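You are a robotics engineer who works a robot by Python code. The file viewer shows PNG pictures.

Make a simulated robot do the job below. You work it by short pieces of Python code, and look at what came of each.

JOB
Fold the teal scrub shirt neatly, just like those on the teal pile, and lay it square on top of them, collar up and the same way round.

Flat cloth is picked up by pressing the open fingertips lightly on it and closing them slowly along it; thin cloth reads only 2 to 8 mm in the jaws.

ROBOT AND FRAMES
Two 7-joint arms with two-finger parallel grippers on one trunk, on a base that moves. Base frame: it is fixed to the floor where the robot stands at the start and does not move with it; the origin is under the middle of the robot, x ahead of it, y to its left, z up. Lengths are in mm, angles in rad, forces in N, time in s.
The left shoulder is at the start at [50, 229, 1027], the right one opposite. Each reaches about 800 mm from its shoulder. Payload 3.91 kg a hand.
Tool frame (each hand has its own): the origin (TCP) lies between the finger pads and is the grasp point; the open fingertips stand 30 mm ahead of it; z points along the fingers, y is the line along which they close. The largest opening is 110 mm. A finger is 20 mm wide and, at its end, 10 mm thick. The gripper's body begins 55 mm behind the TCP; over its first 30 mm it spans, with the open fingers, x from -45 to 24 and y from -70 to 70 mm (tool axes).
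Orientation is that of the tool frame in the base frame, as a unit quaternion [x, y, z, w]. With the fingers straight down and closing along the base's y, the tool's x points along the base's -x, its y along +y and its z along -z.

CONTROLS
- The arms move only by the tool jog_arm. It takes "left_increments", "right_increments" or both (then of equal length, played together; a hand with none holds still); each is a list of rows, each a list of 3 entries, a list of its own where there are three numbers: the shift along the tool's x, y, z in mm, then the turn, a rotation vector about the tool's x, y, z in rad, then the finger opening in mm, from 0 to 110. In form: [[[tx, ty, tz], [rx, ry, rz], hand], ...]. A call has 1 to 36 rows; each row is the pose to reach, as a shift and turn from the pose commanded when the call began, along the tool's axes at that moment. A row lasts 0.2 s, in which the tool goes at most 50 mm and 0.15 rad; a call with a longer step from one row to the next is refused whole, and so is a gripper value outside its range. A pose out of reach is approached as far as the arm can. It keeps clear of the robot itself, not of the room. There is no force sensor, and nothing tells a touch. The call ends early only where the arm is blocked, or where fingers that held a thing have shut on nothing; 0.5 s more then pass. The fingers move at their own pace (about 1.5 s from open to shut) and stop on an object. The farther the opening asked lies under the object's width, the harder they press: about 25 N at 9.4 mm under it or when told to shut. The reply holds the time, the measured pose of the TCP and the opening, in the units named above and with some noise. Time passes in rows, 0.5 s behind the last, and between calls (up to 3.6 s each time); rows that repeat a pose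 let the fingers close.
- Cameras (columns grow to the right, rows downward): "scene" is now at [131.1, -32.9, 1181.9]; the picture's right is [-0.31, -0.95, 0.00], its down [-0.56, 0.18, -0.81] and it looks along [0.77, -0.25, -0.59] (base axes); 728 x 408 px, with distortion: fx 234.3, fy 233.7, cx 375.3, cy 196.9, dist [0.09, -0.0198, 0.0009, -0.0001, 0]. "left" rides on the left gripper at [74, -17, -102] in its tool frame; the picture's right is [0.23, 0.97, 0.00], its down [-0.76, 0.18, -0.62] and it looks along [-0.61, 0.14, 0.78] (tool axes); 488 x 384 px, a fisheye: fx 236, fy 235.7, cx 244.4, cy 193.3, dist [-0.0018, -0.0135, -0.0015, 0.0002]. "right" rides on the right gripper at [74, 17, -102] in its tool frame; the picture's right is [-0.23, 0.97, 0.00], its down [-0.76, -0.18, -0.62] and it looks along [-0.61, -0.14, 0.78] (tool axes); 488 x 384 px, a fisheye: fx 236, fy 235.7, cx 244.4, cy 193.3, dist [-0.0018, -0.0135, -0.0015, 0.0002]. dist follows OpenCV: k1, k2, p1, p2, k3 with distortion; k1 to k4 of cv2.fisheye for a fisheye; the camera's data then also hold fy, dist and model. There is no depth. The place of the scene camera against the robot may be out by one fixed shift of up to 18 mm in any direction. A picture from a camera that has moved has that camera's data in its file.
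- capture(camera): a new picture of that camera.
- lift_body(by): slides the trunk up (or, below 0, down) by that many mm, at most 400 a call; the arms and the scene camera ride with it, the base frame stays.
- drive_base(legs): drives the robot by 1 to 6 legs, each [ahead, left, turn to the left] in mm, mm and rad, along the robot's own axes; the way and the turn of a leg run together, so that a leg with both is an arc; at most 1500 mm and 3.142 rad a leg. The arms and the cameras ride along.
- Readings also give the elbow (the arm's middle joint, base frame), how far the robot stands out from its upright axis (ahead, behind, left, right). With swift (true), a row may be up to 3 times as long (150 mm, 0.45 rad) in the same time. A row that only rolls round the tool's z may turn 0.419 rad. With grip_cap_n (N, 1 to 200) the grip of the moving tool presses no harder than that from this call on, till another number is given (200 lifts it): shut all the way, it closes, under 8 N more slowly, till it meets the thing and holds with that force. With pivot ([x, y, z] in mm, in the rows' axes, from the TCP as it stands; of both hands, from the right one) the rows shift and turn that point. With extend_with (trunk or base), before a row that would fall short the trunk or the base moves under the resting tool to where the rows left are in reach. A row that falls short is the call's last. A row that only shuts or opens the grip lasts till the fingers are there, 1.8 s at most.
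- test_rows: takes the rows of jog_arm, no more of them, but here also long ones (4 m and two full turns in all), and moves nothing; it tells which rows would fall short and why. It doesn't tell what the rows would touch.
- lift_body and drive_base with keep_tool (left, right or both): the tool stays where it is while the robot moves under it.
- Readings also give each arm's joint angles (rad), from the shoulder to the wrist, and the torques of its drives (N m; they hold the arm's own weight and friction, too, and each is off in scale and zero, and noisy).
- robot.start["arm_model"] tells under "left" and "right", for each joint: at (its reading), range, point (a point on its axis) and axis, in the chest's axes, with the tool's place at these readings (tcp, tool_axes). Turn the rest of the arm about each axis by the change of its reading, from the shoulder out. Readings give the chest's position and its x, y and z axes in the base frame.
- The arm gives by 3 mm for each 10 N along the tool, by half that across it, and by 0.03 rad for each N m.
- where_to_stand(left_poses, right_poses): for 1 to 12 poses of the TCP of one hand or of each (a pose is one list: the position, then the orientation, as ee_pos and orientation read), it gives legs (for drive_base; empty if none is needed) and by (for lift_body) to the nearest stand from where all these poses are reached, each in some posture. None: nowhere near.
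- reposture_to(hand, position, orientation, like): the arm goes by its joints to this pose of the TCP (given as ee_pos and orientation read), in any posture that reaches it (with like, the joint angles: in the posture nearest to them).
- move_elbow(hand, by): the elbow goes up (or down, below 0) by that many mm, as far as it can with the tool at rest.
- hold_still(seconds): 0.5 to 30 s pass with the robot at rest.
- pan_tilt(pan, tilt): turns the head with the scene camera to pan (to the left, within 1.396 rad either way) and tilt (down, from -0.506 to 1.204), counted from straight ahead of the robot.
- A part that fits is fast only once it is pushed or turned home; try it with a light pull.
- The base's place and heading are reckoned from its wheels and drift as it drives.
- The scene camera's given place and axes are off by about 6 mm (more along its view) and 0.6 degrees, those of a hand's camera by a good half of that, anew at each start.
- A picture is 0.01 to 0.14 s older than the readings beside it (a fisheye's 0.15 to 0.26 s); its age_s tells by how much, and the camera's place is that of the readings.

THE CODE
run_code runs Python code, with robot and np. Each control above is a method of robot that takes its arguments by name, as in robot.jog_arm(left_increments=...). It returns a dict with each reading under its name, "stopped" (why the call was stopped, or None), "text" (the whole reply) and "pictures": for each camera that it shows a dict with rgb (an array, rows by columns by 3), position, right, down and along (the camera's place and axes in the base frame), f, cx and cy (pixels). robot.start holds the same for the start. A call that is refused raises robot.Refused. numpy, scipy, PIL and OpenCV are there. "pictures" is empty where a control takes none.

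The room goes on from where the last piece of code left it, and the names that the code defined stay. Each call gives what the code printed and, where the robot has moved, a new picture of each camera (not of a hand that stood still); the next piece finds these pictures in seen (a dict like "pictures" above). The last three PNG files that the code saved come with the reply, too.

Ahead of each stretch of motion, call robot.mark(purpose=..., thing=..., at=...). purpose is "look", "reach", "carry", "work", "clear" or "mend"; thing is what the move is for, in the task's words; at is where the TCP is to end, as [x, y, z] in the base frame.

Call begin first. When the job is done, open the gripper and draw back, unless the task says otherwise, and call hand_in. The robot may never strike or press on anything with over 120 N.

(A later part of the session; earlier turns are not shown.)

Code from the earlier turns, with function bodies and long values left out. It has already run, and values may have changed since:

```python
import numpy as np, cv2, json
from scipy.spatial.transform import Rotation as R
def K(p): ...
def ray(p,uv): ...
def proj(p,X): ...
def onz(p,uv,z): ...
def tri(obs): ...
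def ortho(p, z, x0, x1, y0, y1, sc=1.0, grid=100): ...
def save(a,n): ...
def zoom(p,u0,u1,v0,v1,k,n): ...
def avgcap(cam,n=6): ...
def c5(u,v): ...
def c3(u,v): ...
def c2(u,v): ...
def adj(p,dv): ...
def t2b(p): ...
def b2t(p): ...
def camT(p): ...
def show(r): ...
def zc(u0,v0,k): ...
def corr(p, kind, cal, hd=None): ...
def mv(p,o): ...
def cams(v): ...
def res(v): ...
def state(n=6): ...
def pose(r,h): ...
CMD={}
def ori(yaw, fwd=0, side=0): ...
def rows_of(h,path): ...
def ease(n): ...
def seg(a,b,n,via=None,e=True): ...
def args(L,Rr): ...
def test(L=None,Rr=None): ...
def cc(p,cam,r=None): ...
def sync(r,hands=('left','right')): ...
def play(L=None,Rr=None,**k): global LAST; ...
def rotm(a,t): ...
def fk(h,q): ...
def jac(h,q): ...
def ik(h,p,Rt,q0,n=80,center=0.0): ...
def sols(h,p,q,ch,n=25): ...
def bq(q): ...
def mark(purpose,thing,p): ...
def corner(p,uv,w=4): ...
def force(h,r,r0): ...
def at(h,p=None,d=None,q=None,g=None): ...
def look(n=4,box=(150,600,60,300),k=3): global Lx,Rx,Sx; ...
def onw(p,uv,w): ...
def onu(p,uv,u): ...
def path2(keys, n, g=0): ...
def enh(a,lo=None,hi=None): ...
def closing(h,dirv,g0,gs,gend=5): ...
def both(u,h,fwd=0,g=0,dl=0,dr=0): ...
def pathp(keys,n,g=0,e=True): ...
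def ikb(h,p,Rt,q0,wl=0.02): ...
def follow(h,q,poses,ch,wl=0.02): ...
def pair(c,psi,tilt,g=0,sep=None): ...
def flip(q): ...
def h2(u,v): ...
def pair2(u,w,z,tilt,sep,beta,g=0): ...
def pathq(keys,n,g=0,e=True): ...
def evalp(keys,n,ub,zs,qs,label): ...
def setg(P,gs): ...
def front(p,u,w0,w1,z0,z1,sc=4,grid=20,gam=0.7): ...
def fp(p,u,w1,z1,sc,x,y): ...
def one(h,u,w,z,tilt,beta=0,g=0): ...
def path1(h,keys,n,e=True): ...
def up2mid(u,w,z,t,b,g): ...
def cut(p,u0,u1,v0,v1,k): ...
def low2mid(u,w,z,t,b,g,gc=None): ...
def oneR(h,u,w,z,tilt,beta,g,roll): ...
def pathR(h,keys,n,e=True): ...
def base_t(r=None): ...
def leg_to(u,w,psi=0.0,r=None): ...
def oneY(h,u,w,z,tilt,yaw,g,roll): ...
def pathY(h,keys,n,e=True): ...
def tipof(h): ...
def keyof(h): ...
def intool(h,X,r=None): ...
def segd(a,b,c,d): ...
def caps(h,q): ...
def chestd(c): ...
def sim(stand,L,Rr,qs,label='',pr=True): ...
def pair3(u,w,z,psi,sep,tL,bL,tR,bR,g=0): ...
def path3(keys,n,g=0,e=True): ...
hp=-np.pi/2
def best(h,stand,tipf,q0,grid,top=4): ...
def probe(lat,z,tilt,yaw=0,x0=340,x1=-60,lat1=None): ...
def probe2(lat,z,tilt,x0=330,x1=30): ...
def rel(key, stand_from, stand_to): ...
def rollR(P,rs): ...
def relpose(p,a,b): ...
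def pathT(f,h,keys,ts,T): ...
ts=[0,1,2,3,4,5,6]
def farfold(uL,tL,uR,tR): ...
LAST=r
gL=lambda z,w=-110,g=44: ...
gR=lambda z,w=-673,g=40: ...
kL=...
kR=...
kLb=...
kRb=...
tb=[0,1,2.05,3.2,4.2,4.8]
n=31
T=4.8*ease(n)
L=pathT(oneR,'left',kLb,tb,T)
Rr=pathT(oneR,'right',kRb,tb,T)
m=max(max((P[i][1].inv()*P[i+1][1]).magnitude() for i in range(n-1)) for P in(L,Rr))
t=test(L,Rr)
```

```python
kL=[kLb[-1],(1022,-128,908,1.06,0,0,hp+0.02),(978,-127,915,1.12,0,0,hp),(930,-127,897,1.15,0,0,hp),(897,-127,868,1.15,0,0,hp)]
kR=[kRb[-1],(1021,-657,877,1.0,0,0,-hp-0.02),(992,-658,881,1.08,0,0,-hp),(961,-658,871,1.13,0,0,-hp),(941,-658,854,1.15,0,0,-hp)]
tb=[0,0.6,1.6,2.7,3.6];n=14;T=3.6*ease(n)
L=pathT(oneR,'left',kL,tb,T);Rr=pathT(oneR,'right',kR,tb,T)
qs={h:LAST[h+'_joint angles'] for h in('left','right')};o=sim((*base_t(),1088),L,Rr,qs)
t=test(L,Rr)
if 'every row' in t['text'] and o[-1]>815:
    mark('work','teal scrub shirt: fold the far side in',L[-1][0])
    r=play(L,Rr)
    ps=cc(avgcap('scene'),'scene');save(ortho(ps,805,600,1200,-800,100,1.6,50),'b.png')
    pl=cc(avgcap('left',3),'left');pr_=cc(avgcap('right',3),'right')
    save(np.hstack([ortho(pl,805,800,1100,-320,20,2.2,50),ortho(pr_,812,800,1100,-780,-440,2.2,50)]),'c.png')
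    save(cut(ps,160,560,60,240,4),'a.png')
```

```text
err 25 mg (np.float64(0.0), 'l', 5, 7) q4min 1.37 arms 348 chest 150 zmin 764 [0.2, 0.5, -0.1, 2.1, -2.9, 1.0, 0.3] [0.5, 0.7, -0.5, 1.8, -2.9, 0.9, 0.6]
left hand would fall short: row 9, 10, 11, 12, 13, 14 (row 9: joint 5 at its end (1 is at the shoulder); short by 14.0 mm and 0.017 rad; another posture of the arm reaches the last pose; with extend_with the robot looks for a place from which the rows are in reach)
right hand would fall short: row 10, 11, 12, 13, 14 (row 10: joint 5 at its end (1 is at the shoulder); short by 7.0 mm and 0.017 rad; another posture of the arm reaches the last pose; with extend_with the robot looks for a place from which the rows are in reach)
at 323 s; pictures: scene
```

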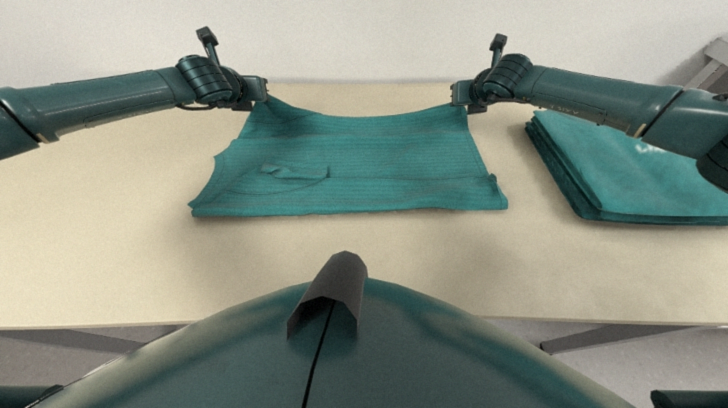

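```python
def ff(t1,t2,t3):
    kL=[kLb[-1],(1022,-128,908,1.0,0,0,hp+0.02),(978,-127,915,t1,0,0,hp),(930,-127,897,t2,0,0,hp),(897,-127,868,t3,0,0,hp),(875,-127,845,t3-0.05,0,0,hp)]
    kR=[kRb[-1],(1021,-657,877,0.92,0,0,-hp-0.02),(992,-658,881,t1,0,0,-hp),(961,-658,871,t2,0,0,-hp),(941,-658,854,t3+0.05,0,0,-hp),(925,-658,838,t3,0,0,-hp)]
    return kL,kR
tb=[0,0.6,1.6,2.7,3.6,4.3]
for tt in((1.0,0.95,0.9),(0.95,0.88,0.8),(0.92,0.82,0.72)):
    kL,kR=ff(*tt);T=4.3*ease(16)
    L=pathT(oneR,'left',kL,tb,T);Rr=pathT(oneR,'right',kR,tb,T)
    o=sim((*base_t(),1088),L,Rr,qs,str(tt));t=test(L,Rr)
```

```text
(1.0, 0.95, 0.9) err 0 mg (np.float64(0.21), 'r', 5, 12) q4min 1.36 arms 348 chest 233 zmin 863 [1.4, 1.1, -1.7, 2.1, -2.6, 1.0, 1.4] [1.4, 1.0, -1.7, 1.8, -2.6, 0.9, 1.3]
every row is in reach
(0.95, 0.88, 0.8) err 0 mg (np.float64(0.35), 'l', 5, 0) q4min 1.36 arms 348 chest 245 zmin 870 [1.5, 1.1, -1.8, 2.0, -2.4, 1.0, 1.3] [1.5, 0.9, -1.8, 1.8, -2.4, 0.9, 1.2]
every row is in reach
(0.92, 0.82, 0.72) err 0 mg (np.float64(0.35), 'l', 5, 0) q4min 1.36 arms 348 chest 253 zmin 876 [1.6, 1.1, -1.8, 2.0, -2.3, 1.0, 1.2] [1.6, 0.9, -1.8, 1.7, -2.3, 0.9, 1.1]
every row is in reach
at 323 s; pictures: scene
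```

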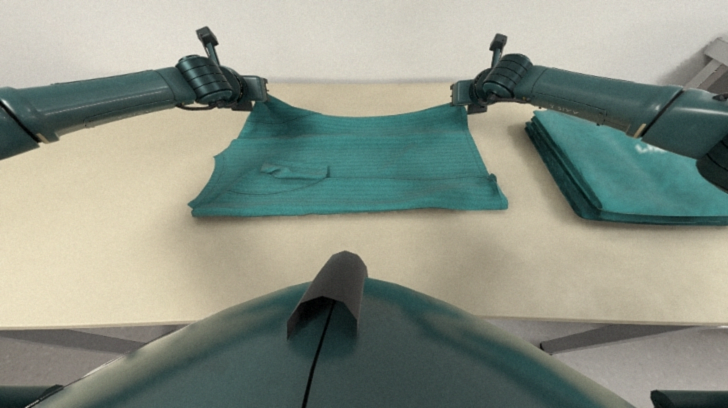

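```python
kL,kR=ff(1.0,0.95,0.9);T=3.4*ease(13)
L=pathT(oneR,'left',kL,tb,T);Rr=pathT(oneR,'right',kR,tb,T)
mark('work','teal scrub shirt: fold the far side in',L[-1][0])
r=play(L,Rr)
ps=cc(avgcap('scene'),'scene');save(ortho(ps,805,600,1200,-800,100,1.6,50),'b.png')
pl=cc(avgcap('left',3),'left');pr_=cc(avgcap('right',3),'right')
save(np.hstack([ortho(pl,805,800,1100,-320,20,2.2,50),ortho(pr_,812,800,1100,-780,-440,2.2,50)]),'c.png')
save(cut(ps,160,560,60,240,4),'a.png')
```

```text
stopped None t 326.3 base [264.2, -427.8, -0.179] chest [261.4, -426.2, 1087.9] out [640.0, 300.0, 560.0, 530.0]
left [ 880.1 -127.3  893.3] z [ 0.79  0.01 -0.61] y [ 0. -1. -0.] w 2.5 q [ 1.48  1.09 -1.73  2.01 -2.62  0.98  1.35] el [ 548.  103. 1070.]
right [ 920.5 -658.1  883.1] z [ 0.81 -0.   -0.58] y [ 0. -1.  0.] w 2.2 q [ 1.33  0.93 -1.56  1.77 -2.62  0.88  1.2 ] el [ 548. -859. 1041.]
at 327 s; pictures: scene, right, left, b.png, c.png, a.png
```

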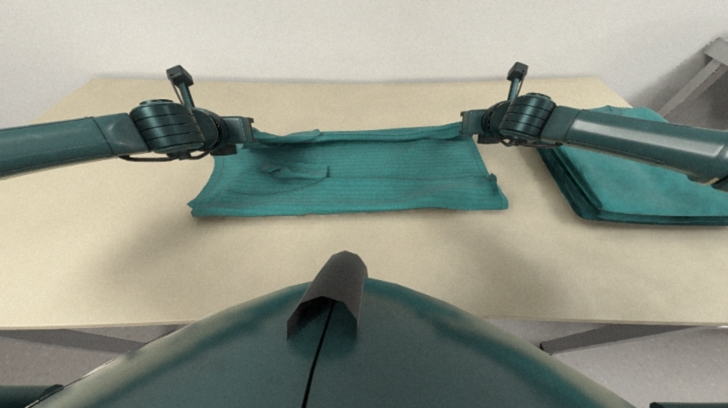

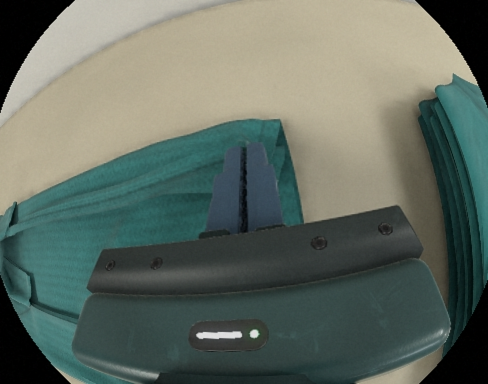

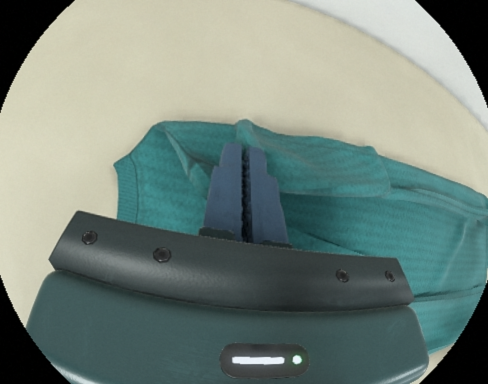

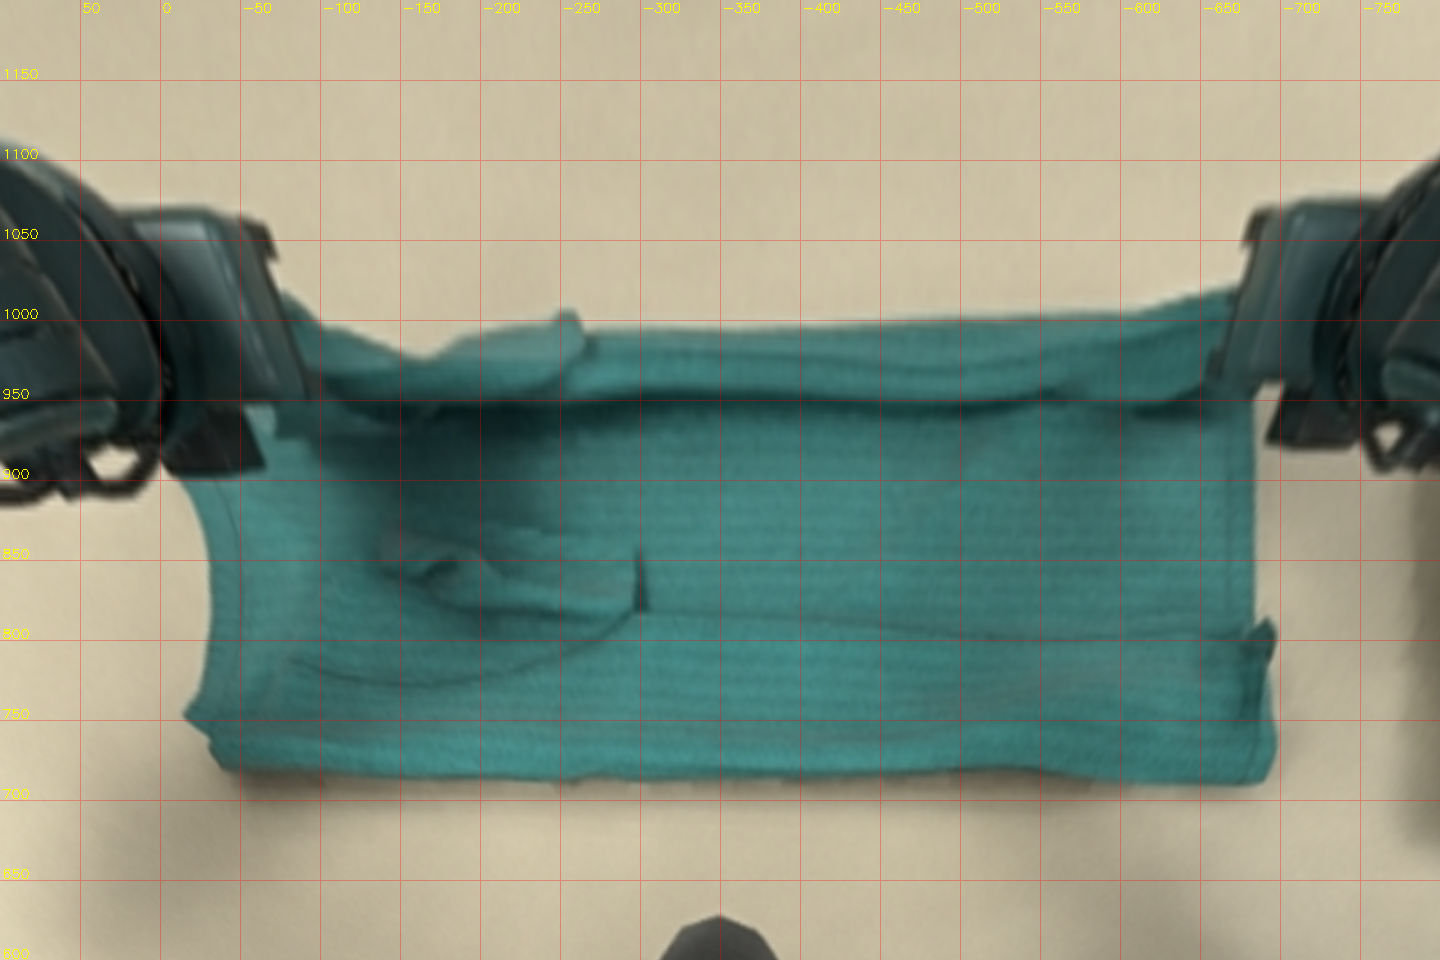

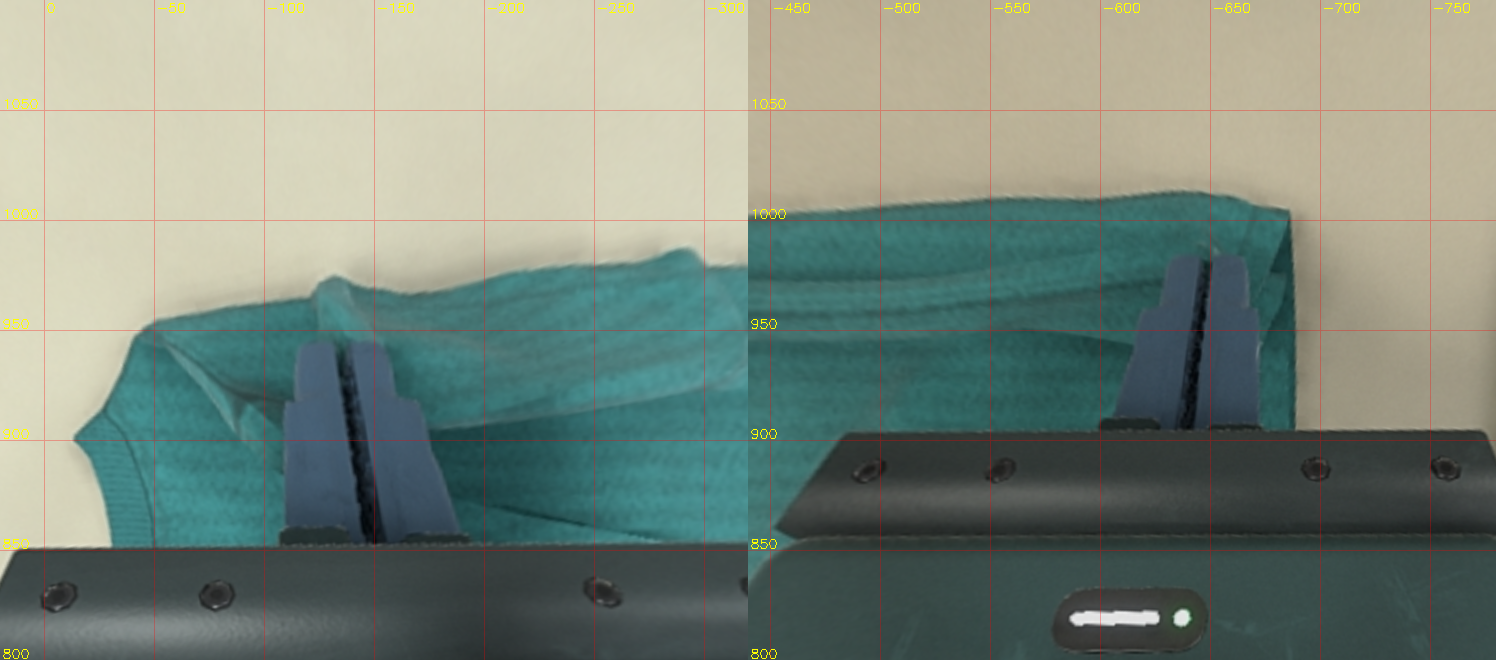

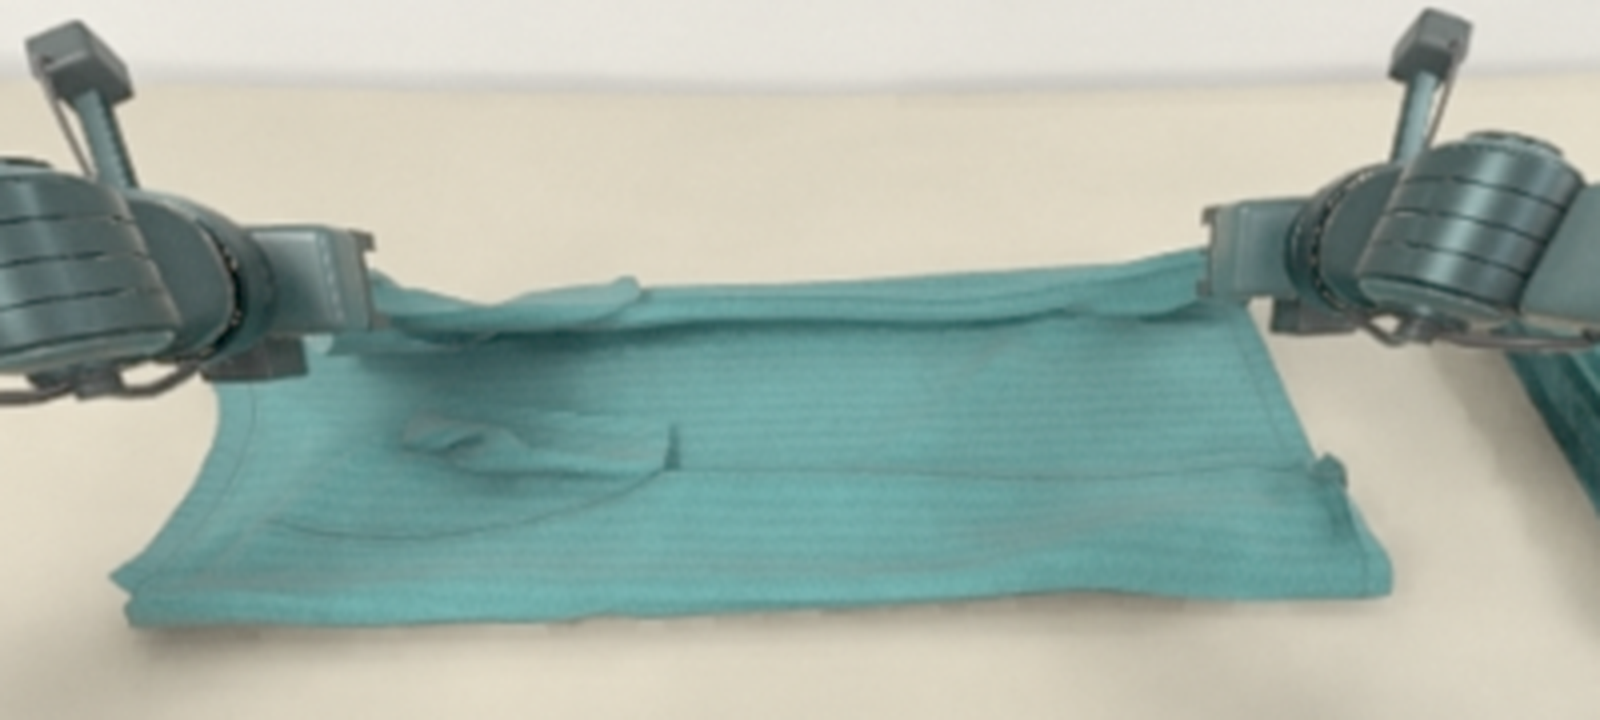

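```python
k0L=(*tipof('left'),0.91,0,0,hp);k0R=(*tipof('right'),0.955,0,0,-hp);print(k0L,k0R)
kL=[k0L,(900,-120,869,0.9,0,0,hp),(893,-117,858,0.89,0,0,hp),(888,-117,848,0.87,0,0,hp)]
kR=[k0R,(931,-661,860,0.93,0,0,-hp),(913,-662,851,0.9,0,0,-hp),(902,-662,840,0.87,0,0,-hp)]
T=3*ease(8)
L=pathT(oneR,'left',kL,[0,1,2,3],T);Rr=pathT(oneR,'right',kR,[0,1,2,3],T)
t=test(L,Rr)
def look(u0=800,u1=1100):
    global ps,pl,pr_
    ps=cc(avgcap('scene'),'scene');save(ortho(ps,805,600,1200,-800,100,1.6,50),'b.png')
    pl=cc(avgcap('left',3),'left');pr_=cc(avgcap('right',3),'right')
    save(np.hstack([ortho(pl,805,u0,u1,-340,20,2.2,50),ortho(pr_,812,u0,u1,-780,-400,2.2,50)]),'c.png')
    save(cut(ps,160,560,60,240,4),'a.png')
if 'every row' in t['text']:
    r=play(L,Rr);look()
```

```text
(np.float64(903.8729683200398), np.float64(-127.0), np.float64(874.8393921945232), 0.91, 0, 0, -1.5707963267948966) (np.float64(945.3964590926056), np.float64(-658.0), np.float64(858.2286039579163), 0.955, 0, 0, 1.5707963267948966)
every row is in reach
stopped None t 328.5 base [264.2, -427.8, -0.179] chest [261.4, -426.3, 1087.9] out [600.0, 300.0, 570.0, 540.0]
left [ 864.8 -116.8  867.2] z [ 0.77  0.   -0.64] y [ 0. -1.  0.] w 2.5 q [ 1.43  1.13 -1.74  2.03 -2.63  0.95  1.35] el [ 536.  110. 1064.]
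right [ 878.5 -662.1  867.1] z [ 0.77  0.   -0.64] y [ 0. -1.  0.] w 2.2 q [ 1.31  1.02 -1.56  1.9  -2.58  0.93  1.2 ] el [ 526. -874. 1041.]
at 329 s; pictures: scene, right, left, b.png, c.png, a.png
```

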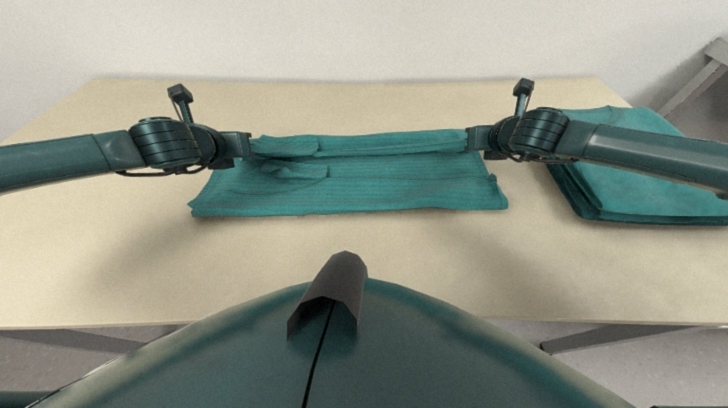

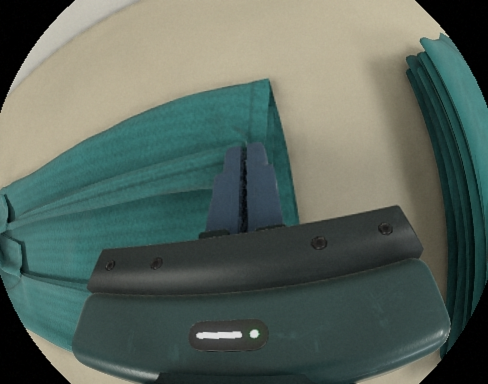

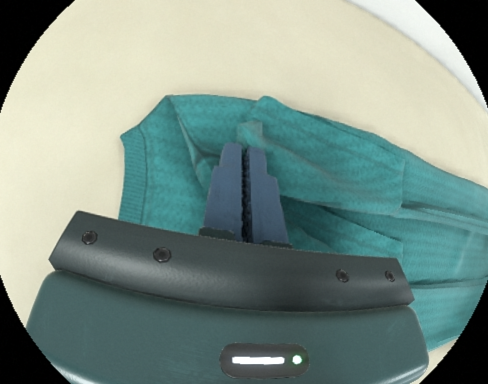

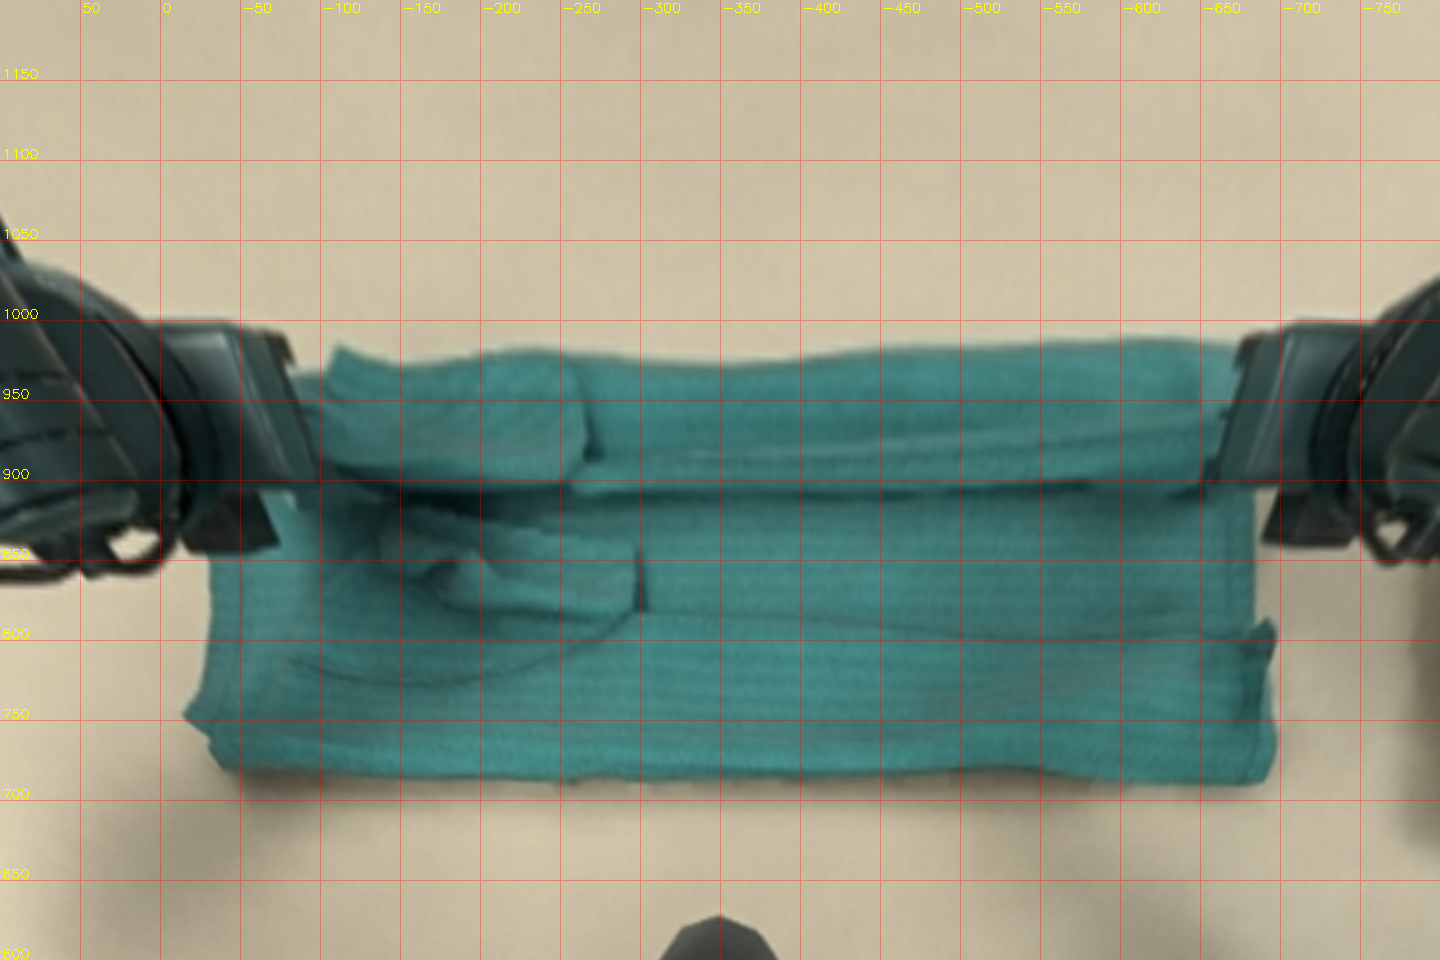

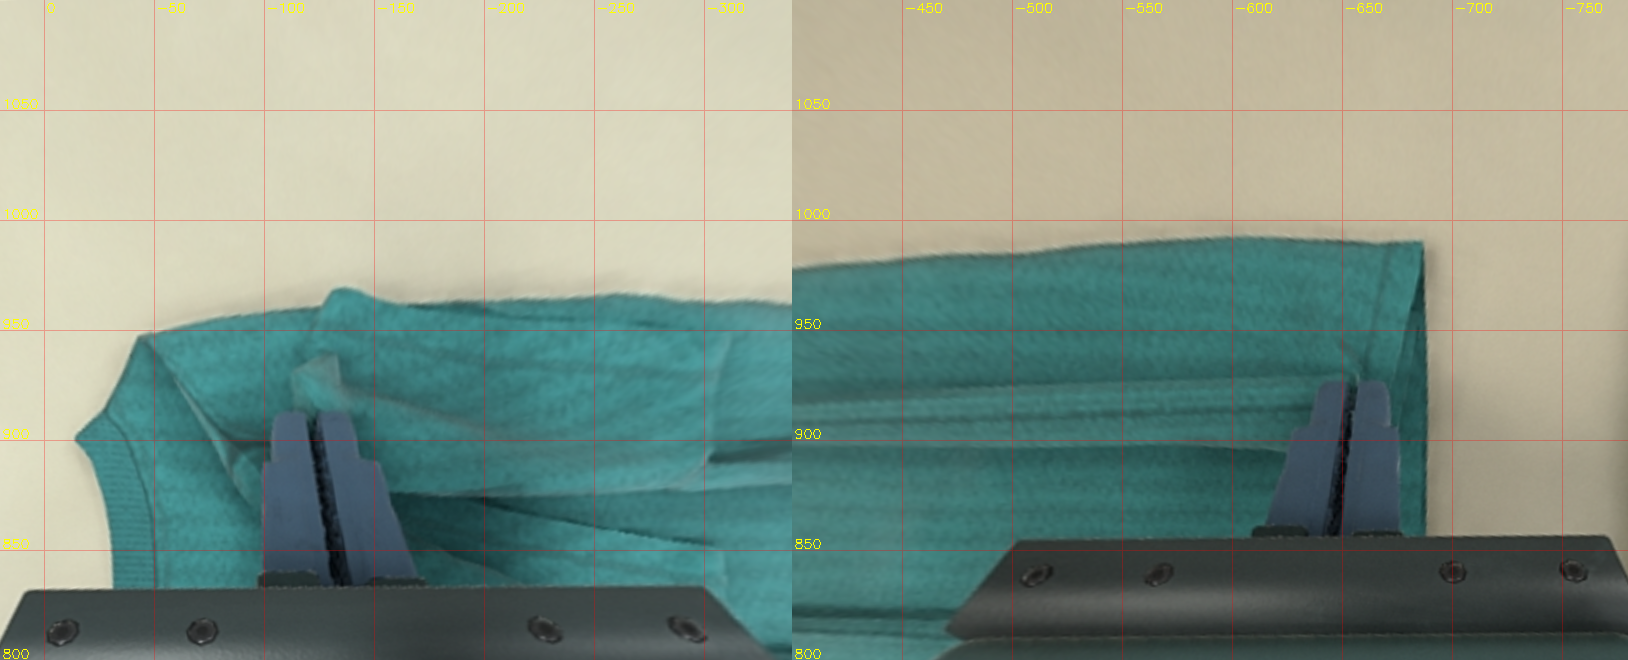

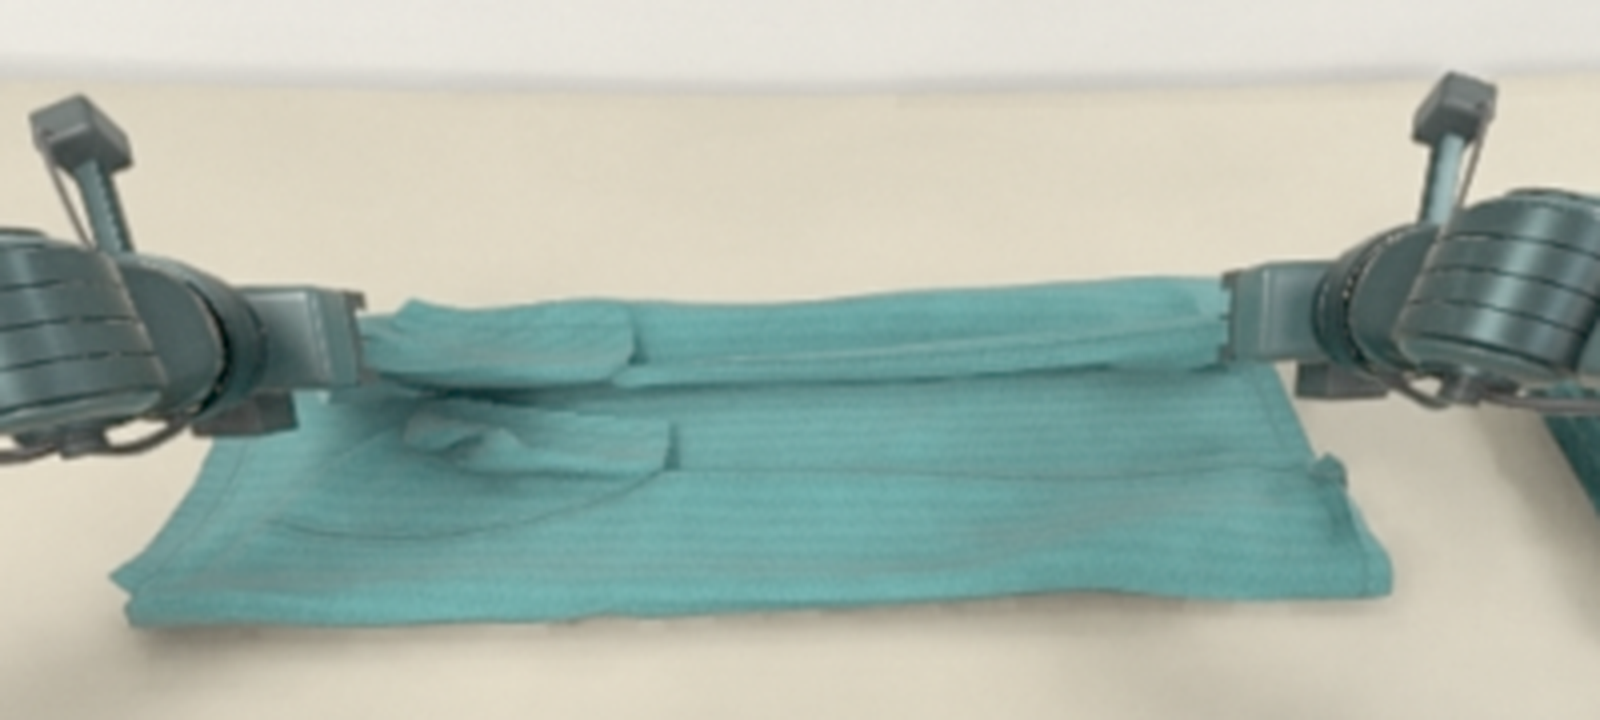

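```python
kL2=[kL[-1],(887,-117,840,0.85,0,0,hp),(885,-117,831,0.82,0,0,hp)]
kR2=[kR[-1],(891,-662,834,0.85,0,0,-hp),(882,-662,825,0.82,0,0,-hp)]
T=2*ease(4)
L=pathT(oneR,'left',kL2,[0,1,2],T);Rr=pathT(oneR,'right',kR2,[0,1,2],T)
for g in(12,24,36,36):
    L.append(oneR('left',885,-117,831,0.82,0,g,hp));Rr.append(oneR('right',882,-662,825,0.82,0,g,-hp))
t=test(L,Rr)
if 'every row' in t['text']:
    mark('work','teal scrub shirt: lay the far side down',L[-1][0])
    r=play(L,Rr);look()
```

```text
every row is in reach
stopped None t 331.3 base [264.2, -427.8, -0.179] chest [261.4, -426.2, 1087.9] out [580.0, 300.0, 560.0, 550.0]
left [ 863.3 -117.1  851.5] z [ 0.73  0.   -0.68] y [-0. -1. -0.] w 35.5 q [ 1.42  1.12 -1.75  2.   -2.59  0.95  1.32] el [ 540.  107. 1061.]
right [ 859.5 -662.6  852.9] z [ 0.73 -0.   -0.68] y [-0. -1.  0.] w 36.3 q [ 1.28  1.04 -1.57  1.94 -2.56  0.96  1.2 ] el [ 518. -878. 1039.]
at 331 s; pictures: scene, right, left, b.png, c.png, a.png
```

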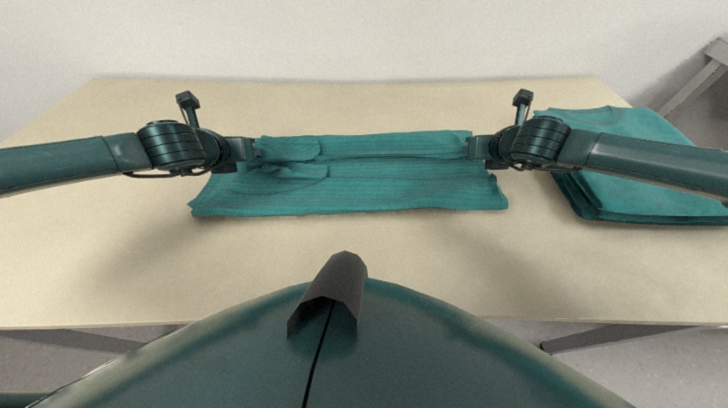

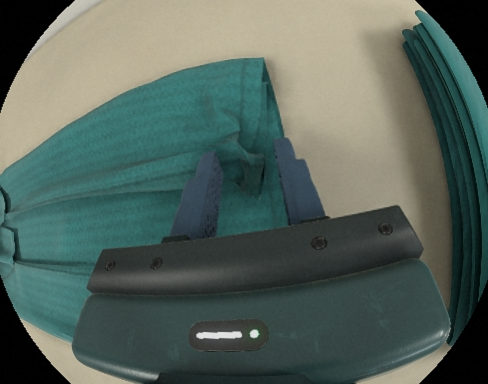

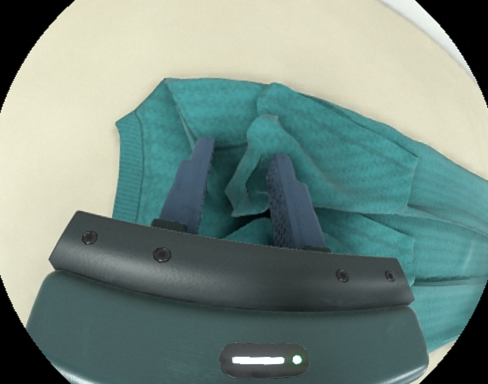

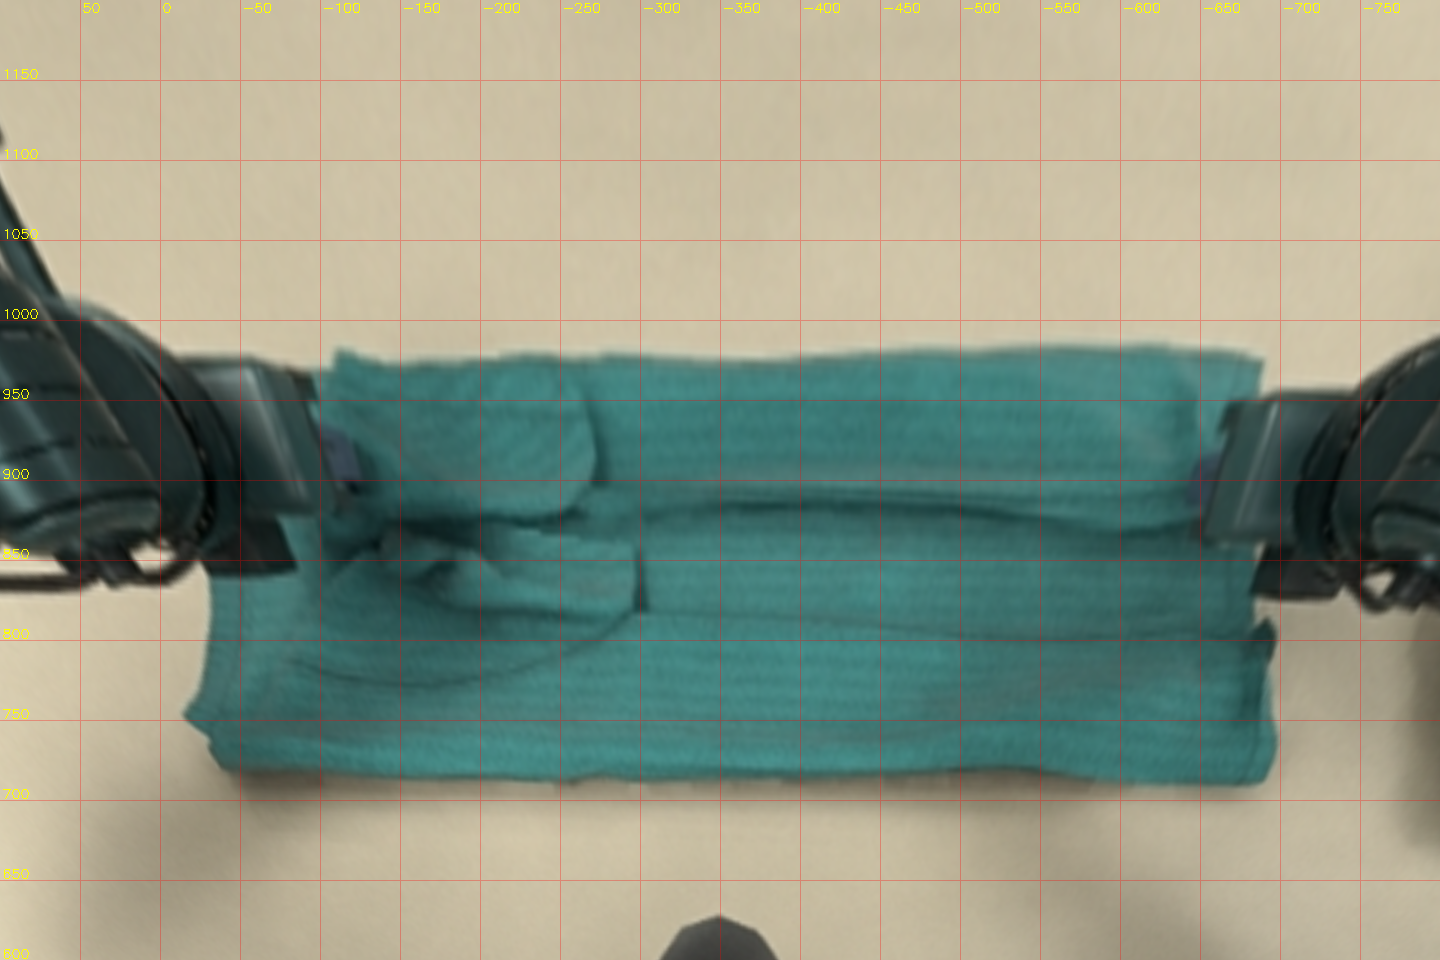

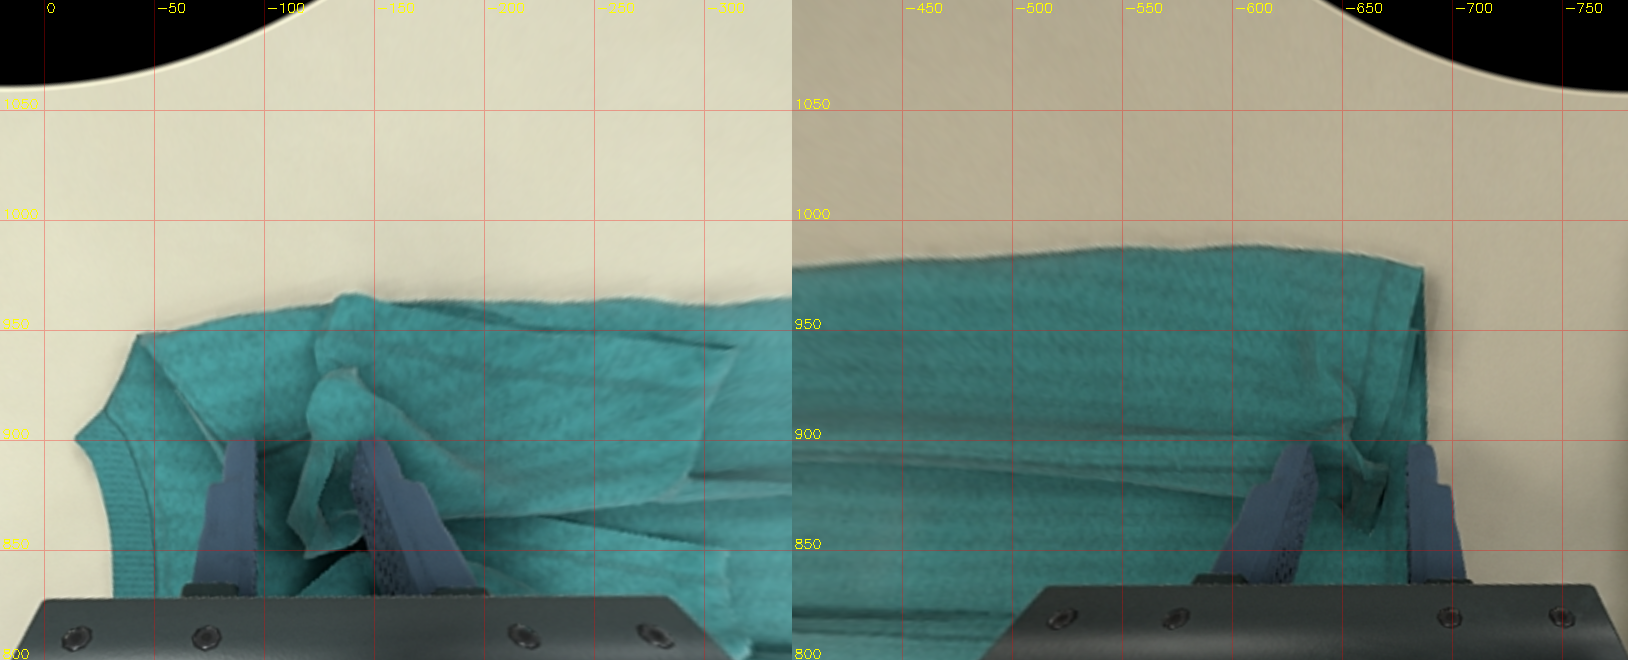

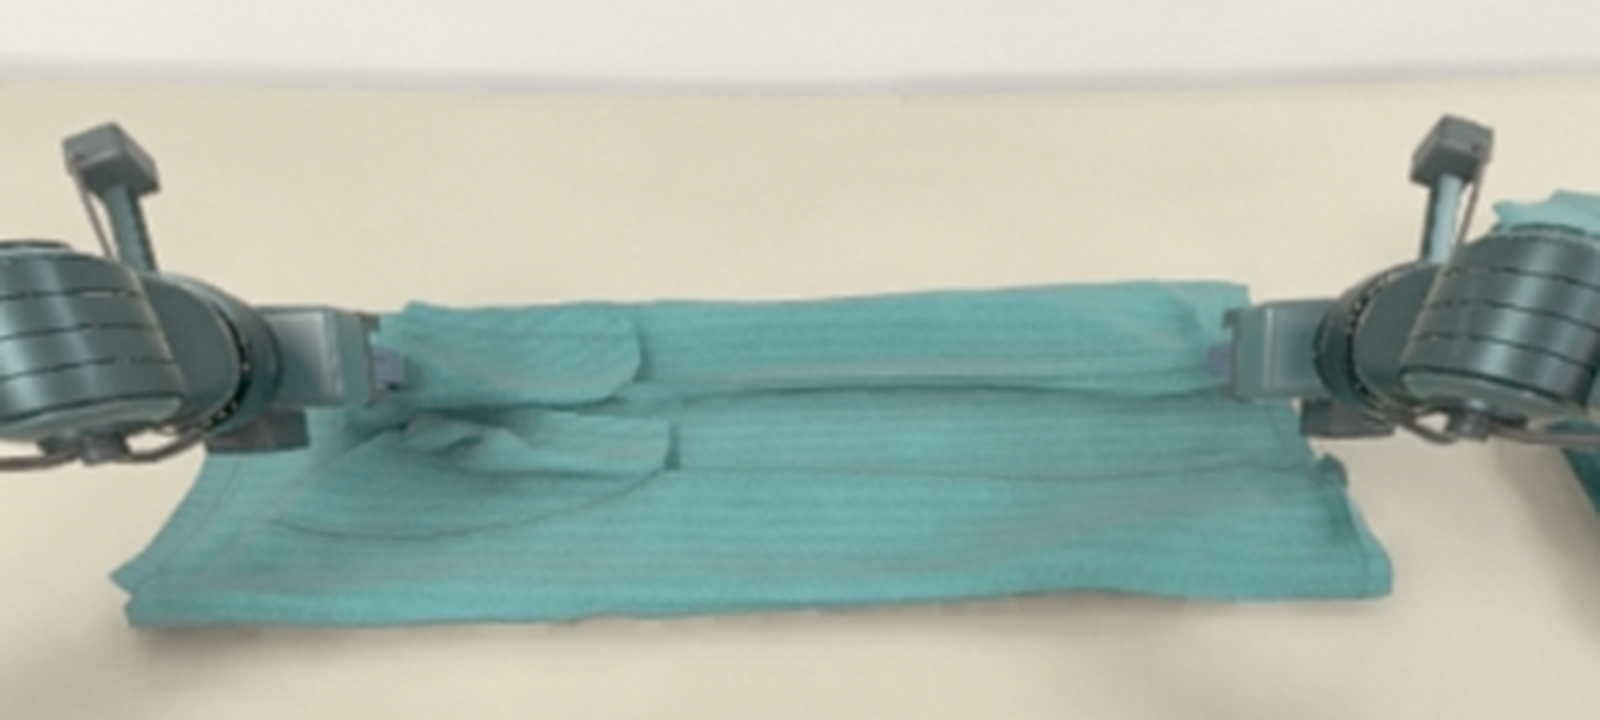

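```python
def G(h,u,w,z,fu,fw,yaw,g):
    q=R.from_euler('z',yaw)*ori(np.pi,fu,fw);tip=np.array([u,w,z+(0 if h=='left' else 7.3)]);return [tip-q.apply([0,0,30]),q,g]
print((G('left',885,-117,831,0.82,0,0,36)[1].inv()*CMD['left'][1]).magnitude())
qs0={h:LAST[h+'_joint angles'] for h in('left','right')}
st=(*base_t(),1088);print(st)
for tL,tR in((0.2,0.2),(0.2,0.35),(0.1,0.3),(0.3,0.45)):
    pL=G('left',923,-55,800,tL,0,0,48);pR=G('right',731,-50,800,tR,0,0,48)
    L=seg(CMD['left'],pL,14,via=[(CMD['left'][0]+pL[0])/2+[0,0,50]]);Rr=seg(CMD['right'],pR,14,via=[(CMD['right'][0]+pR[0])/2+[-40,0,60]])
    q1=sim(st,L,Rr,qs0,f'{tL} {tR} in')[0]
    L2=seg(pL,G('left',925,-170,1020,tL,0.1,0,0),8);R2=seg(pR,G('right',733,-170,1020,tR,0.1,0,0),8)
    q2=sim(st,L2,R2,q1,'  lift')[0]
    st2=(st[0]-10,st[1]-330,st[2],1088)
    L3=seg(G('left',915,-500,1020,tL,0.1,0,0),G('left',945,-655,825,tL,0.45,0,0),8);R3=seg(G('right',723,-500,1020,tR,0.1,0,0),G('right',753,-660,825,tR,0.45,0,0),8)
    q3=sim(st2,L3,R3,q2,'  down')[0]
```

```text
2.501778304312738e-16
(np.float64(323.2413217616499), np.float64(-385.1357266026894), -0.034, 1088)
0.2 0.2 in err 116 mg (np.float64(0.0), 'r', 2, 10) q4min 1.16 arms 94 chest 106 zmin 855 [1.5, 0.9, -1.6, 1.3, -1.7, 1.2, 0.5] [1.3, -0.4, -1.6, 1.2, -2.0, 1.4, 1.5]
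  lift err 106 mg (np.float64(0.0), 'r', 2, 0) q4min 1.01 arms 12 chest 90 zmin 873 [2.0, 0.6, -1.8, 1.2, -1.4, 1.6, 0.7] [2.0, -0.4, -1.6, 1.0, -1.3, 1.5, 1.4]
  down err 0 mg (np.float64(0.07), 'r', 2, 0) q4min 0.52 arms 15 chest 106 zmin 856 [1.5, -0.2, -1.9, 0.5, -1.8, 1.6, 0.8] [1.6, 0.4, -1.7, 1.8, -1.8, 0.9, 1.4]
0.2 0.35 in err 114 mg (np.float64(0.0), 'r', 2, 10) q4min 1.22 arms 102 chest 98 zmin 854 [1.5, 0.9, -1.6, 1.3, -1.7, 1.2, 0.5] [1.3, -0.4, -1.6, 1.2, -2.2, 1.4, 1.6]
  lift err 104 mg (np.float64(0.0), 'r', 2, 0) q4min 1.14 arms 20 chest 86 zmin 873 [2.0, 0.6, -1.8, 1.2, -1.4, 1.6, 0.7] [2.1, -0.4, -1.6, 1.1, -1.4, 1.5, 1.5]
  down err 0 mg (np.float64(0.09), 'r', 2, 0) q4min 0.52 arms 23 chest 99 zmin 856 [1.5, -0.2, -1.9, 0.5, -1.8, 1.6, 0.8] [1.6, 0.4, -1.8, 1.9, -2.0, 0.9, 1.6]
0.1 0.3 in err 115 mg (np.float64(0.0), 'r', 2, 10) q4min 1.14 arms 104 chest 102 zmin 856 [1.5, 0.8, -1.6, 1.1, -1.6, 1.3, 0.4] [1.3, -0.4, -1.6, 1.2, -2.1, 1.4, 1.6]
  lift err 105 mg (np.float64(0.0), 'r', 2, 0) q4min 1.08 arms 17 chest 88 zmin 875 [2.0, 0.5, -1.9, 1.1, -1.3, 1.6, 0.6] [2.0, -0.4, -1.6, 1.1, -1.4, 1.5, 1.5]
  down err 5 mg (np.float64(0.07), 'l', 2, 7) q4min 0.15 arms 9 chest 102 zmin 858 [1.5, -0.3, -1.8, 0.2, -1.8, 1.6, 0.6] [1.6, 0.4, -1.8, 1.9, -1.9, 0.9, 1.5]
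0.3 0.45 in err 114 mg (np.float64(0.0), 'r', 2, 10) q4min 1.26 arms 100 chest 90 zmin 849 [1.5, 0.9, -1.7, 1.4, -1.8, 1.1, 0.6] [1.2, -0.4, -1.6, 1.3, -2.4, 1.4, 1.6]
  lift err 104 mg (np.float64(0.0), 'r', 2, 0) q4min 1.22 arms 21 chest 82 zmin 868 [2.0, 0.6, -1.8, 1.4, -1.5, 1.5, 0.8] [2.1, -0.4, -1.6, 1.2, -1.5, 1.5, 1.6]
  down err 0 mg (np.float64(0.1), 'r', 2, 0) q4min 0.74 arms 25 chest 92 zmin 853 [1.6, -0.1, -1.9, 0.7, -1.9, 1.5, 1.0] [1.6, 0.4, -1.8, 2.0, -2.2, 0.9, 1.7]
at 331 s; pictures: none, as the robot has not moved
```

```python
def chk(st,pL,pR,qs,lab='',n=6,pr=True):
    return sim(st,[pL]*n,[pR]*n,qs,lab,pr)
qn={'left':[1.6,0.5,-1.8,1.2,-1.7,1.2,0.5],'right':[1.6,0.3,-1.7,1.8,-1.8,1.0,1.2]}
for ps_ in(-0.035,-0.3,-0.55):
  for off in(200,130,60,0,-70,-150,-230,-320):
    ub=320 if ps_>-0.1 else 312
    st=(ub,-55-off,ps_,1088)
    o=chk(st,G('left',923,-55,800,0.2,0,0,48),G('right',731,-50,800,0.25,0,0,48),qn,pr=False)
    o2=chk(st,G('left',940,-55,825,0.25,0.4,0,48),G('right',748,-55,825,0.3,0.4,0,48),o[0],pr=False)
    f=lambda o:f'err {o[1]:.0f} mg {o[2][0]} {o[2][1]}{o[2][2]} q4 {o[3]:.2f} arms {o[4]:.0f} ch {o[5]:.0f}'
    print(ps_,off,'|',f(o),'|',f(o2))
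```

```text
-0.035 200 | err 6 mg 0.0 r2 q4 1.14 arms 37 ch 108 | err 0 mg 0.28 r2 q4 1.19 arms 27 ch 137
-0.035 130 | err 0 mg 0.21 r2 q4 1.27 arms 40 ch 130 | err 0 mg 0.5 l6 q4 1.05 arms 29 ch 145
-0.035 60 | err 0 mg 0.42 r2 q4 1.15 arms 43 ch 136 | err 0 mg 0.37 l2 q4 0.83 arms 28 ch 146
-0.035 0 | err 0 mg 0.5 l2 q4 1.00 arms 43 ch 134 | err 0 mg 0.11 l2 q4 0.45 arms 16 ch 139
-0.035 -70 | err 0 mg 0.25 l2 q4 0.70 arms 40 ch 139 | err 31 mg 0.0 l2 q4 0.39 arms 17 ch 116
-0.035 -150 | err 22 mg 0.0 l2 q4 0.40 arms 35 ch 116 | err 82 mg 0.0 l2 q4 0.54 arms 23 ch 116
-0.035 -230 | err 74 mg 0.0 l2 q4 0.55 arms 34 ch 115 | err 137 mg 0.0 l2 q4 0.65 arms 56 ch 116
-0.035 -320 | err 138 mg 0.0 l2 q4 0.66 arms 48 ch 115 | err 204 mg 0.0 l2 q4 0.74 arms 73 ch 116
-0.3 200 | err 79 mg 0.0 r2 q4 1.31 arms 95 ch 89 | err 8 mg 0.0 r2 q4 1.22 arms 37 ch 102
-0.3 130 | err 22 mg 0.0 r2 q4 1.27 arms 58 ch 96 | err 0 mg 0.2 r2 q4 1.39 arms 36 ch 124
-0.3 60 | err 0 mg 0.14 r2 q4 1.41 arms 49 ch 115 | err 0 mg 0.42 r2 q4 1.24 arms 38 ch 142
-0.3 0 | err 0 mg 0.32 r2 q4 1.35 arms 49 ch 130 | err 0 mg 0.44 l6 q4 1.04 arms 37 ch 160
-0.3 -70 | err 0 mg 0.52 r2 q4 1.15 arms 49 ch 146 | err 0 mg 0.35 l2 q4 0.67 arms 32 ch 183
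-0.3 -150 | err 0 mg 0.42 l2 q4 0.79 arms 49 ch 169 | err 25 mg 0.01 l2 q4 0.14 arms 17 ch 119
-0.3 -230 | err 16 mg 0.01 l2 q4 0.14 arms 37 ch 118 | err 75 mg 0.0 l2 q4 0.27 arms 21 ch 117
-0.3 -320 | err 74 mg 0.0 l2 q4 0.29 arms 35 ch 116 | err 138 mg 0.0 l2 q4 0.39 arms 57 ch 117
-0.55 200 | err 142 mg 0.0 r2 q4 1.47 arms 108 ch 56 | err 76 mg 0.0 r2 q4 1.37 arms 89 ch 78
-0.55 130 | err 86 mg 0.0 r2 q4 1.42 arms 109 ch 70 | err 21 mg 0.0 r2 q4 1.30 arms 55 ch 92
-0.55 60 | err 32 mg 0.0 r2 q4 1.36 arms 68 ch 84 | err 0 mg 0.13 r2 q4 1.37 arms 44 ch 116
-0.55 0 | err 0 mg 0.06 r2 q4 1.35 arms 49 ch 100 | err 0 mg 0.29 r2 q4 1.40 arms 45 ch 136
-0.55 -70 | err 0 mg 0.25 r2 q4 1.49 arms 49 ch 128 | err 0 mg 0.41 l6 q4 1.16 arms 44 ch 165
-0.55 -150 | err 0 mg 0.46 r2 q4 1.23 arms 49 ch 159 | err 0 mg 0.39 l6 q4 0.73 arms 38 ch 200
-0.55 -230 | err 0 mg 0.58 l2 q4 0.84 arms 49 ch 194 | err 26 mg 0.1 l4 q4 0.13 arms 24 ch 147
-0.55 -320 | err 24 mg 0.1 l4 q4 0.13 arms 37 ch 144 | err 85 mg 0.07 l2 q4 0.13 arms 27 ch 131
at 331 s; pictures: none, as the robot has not moved
```

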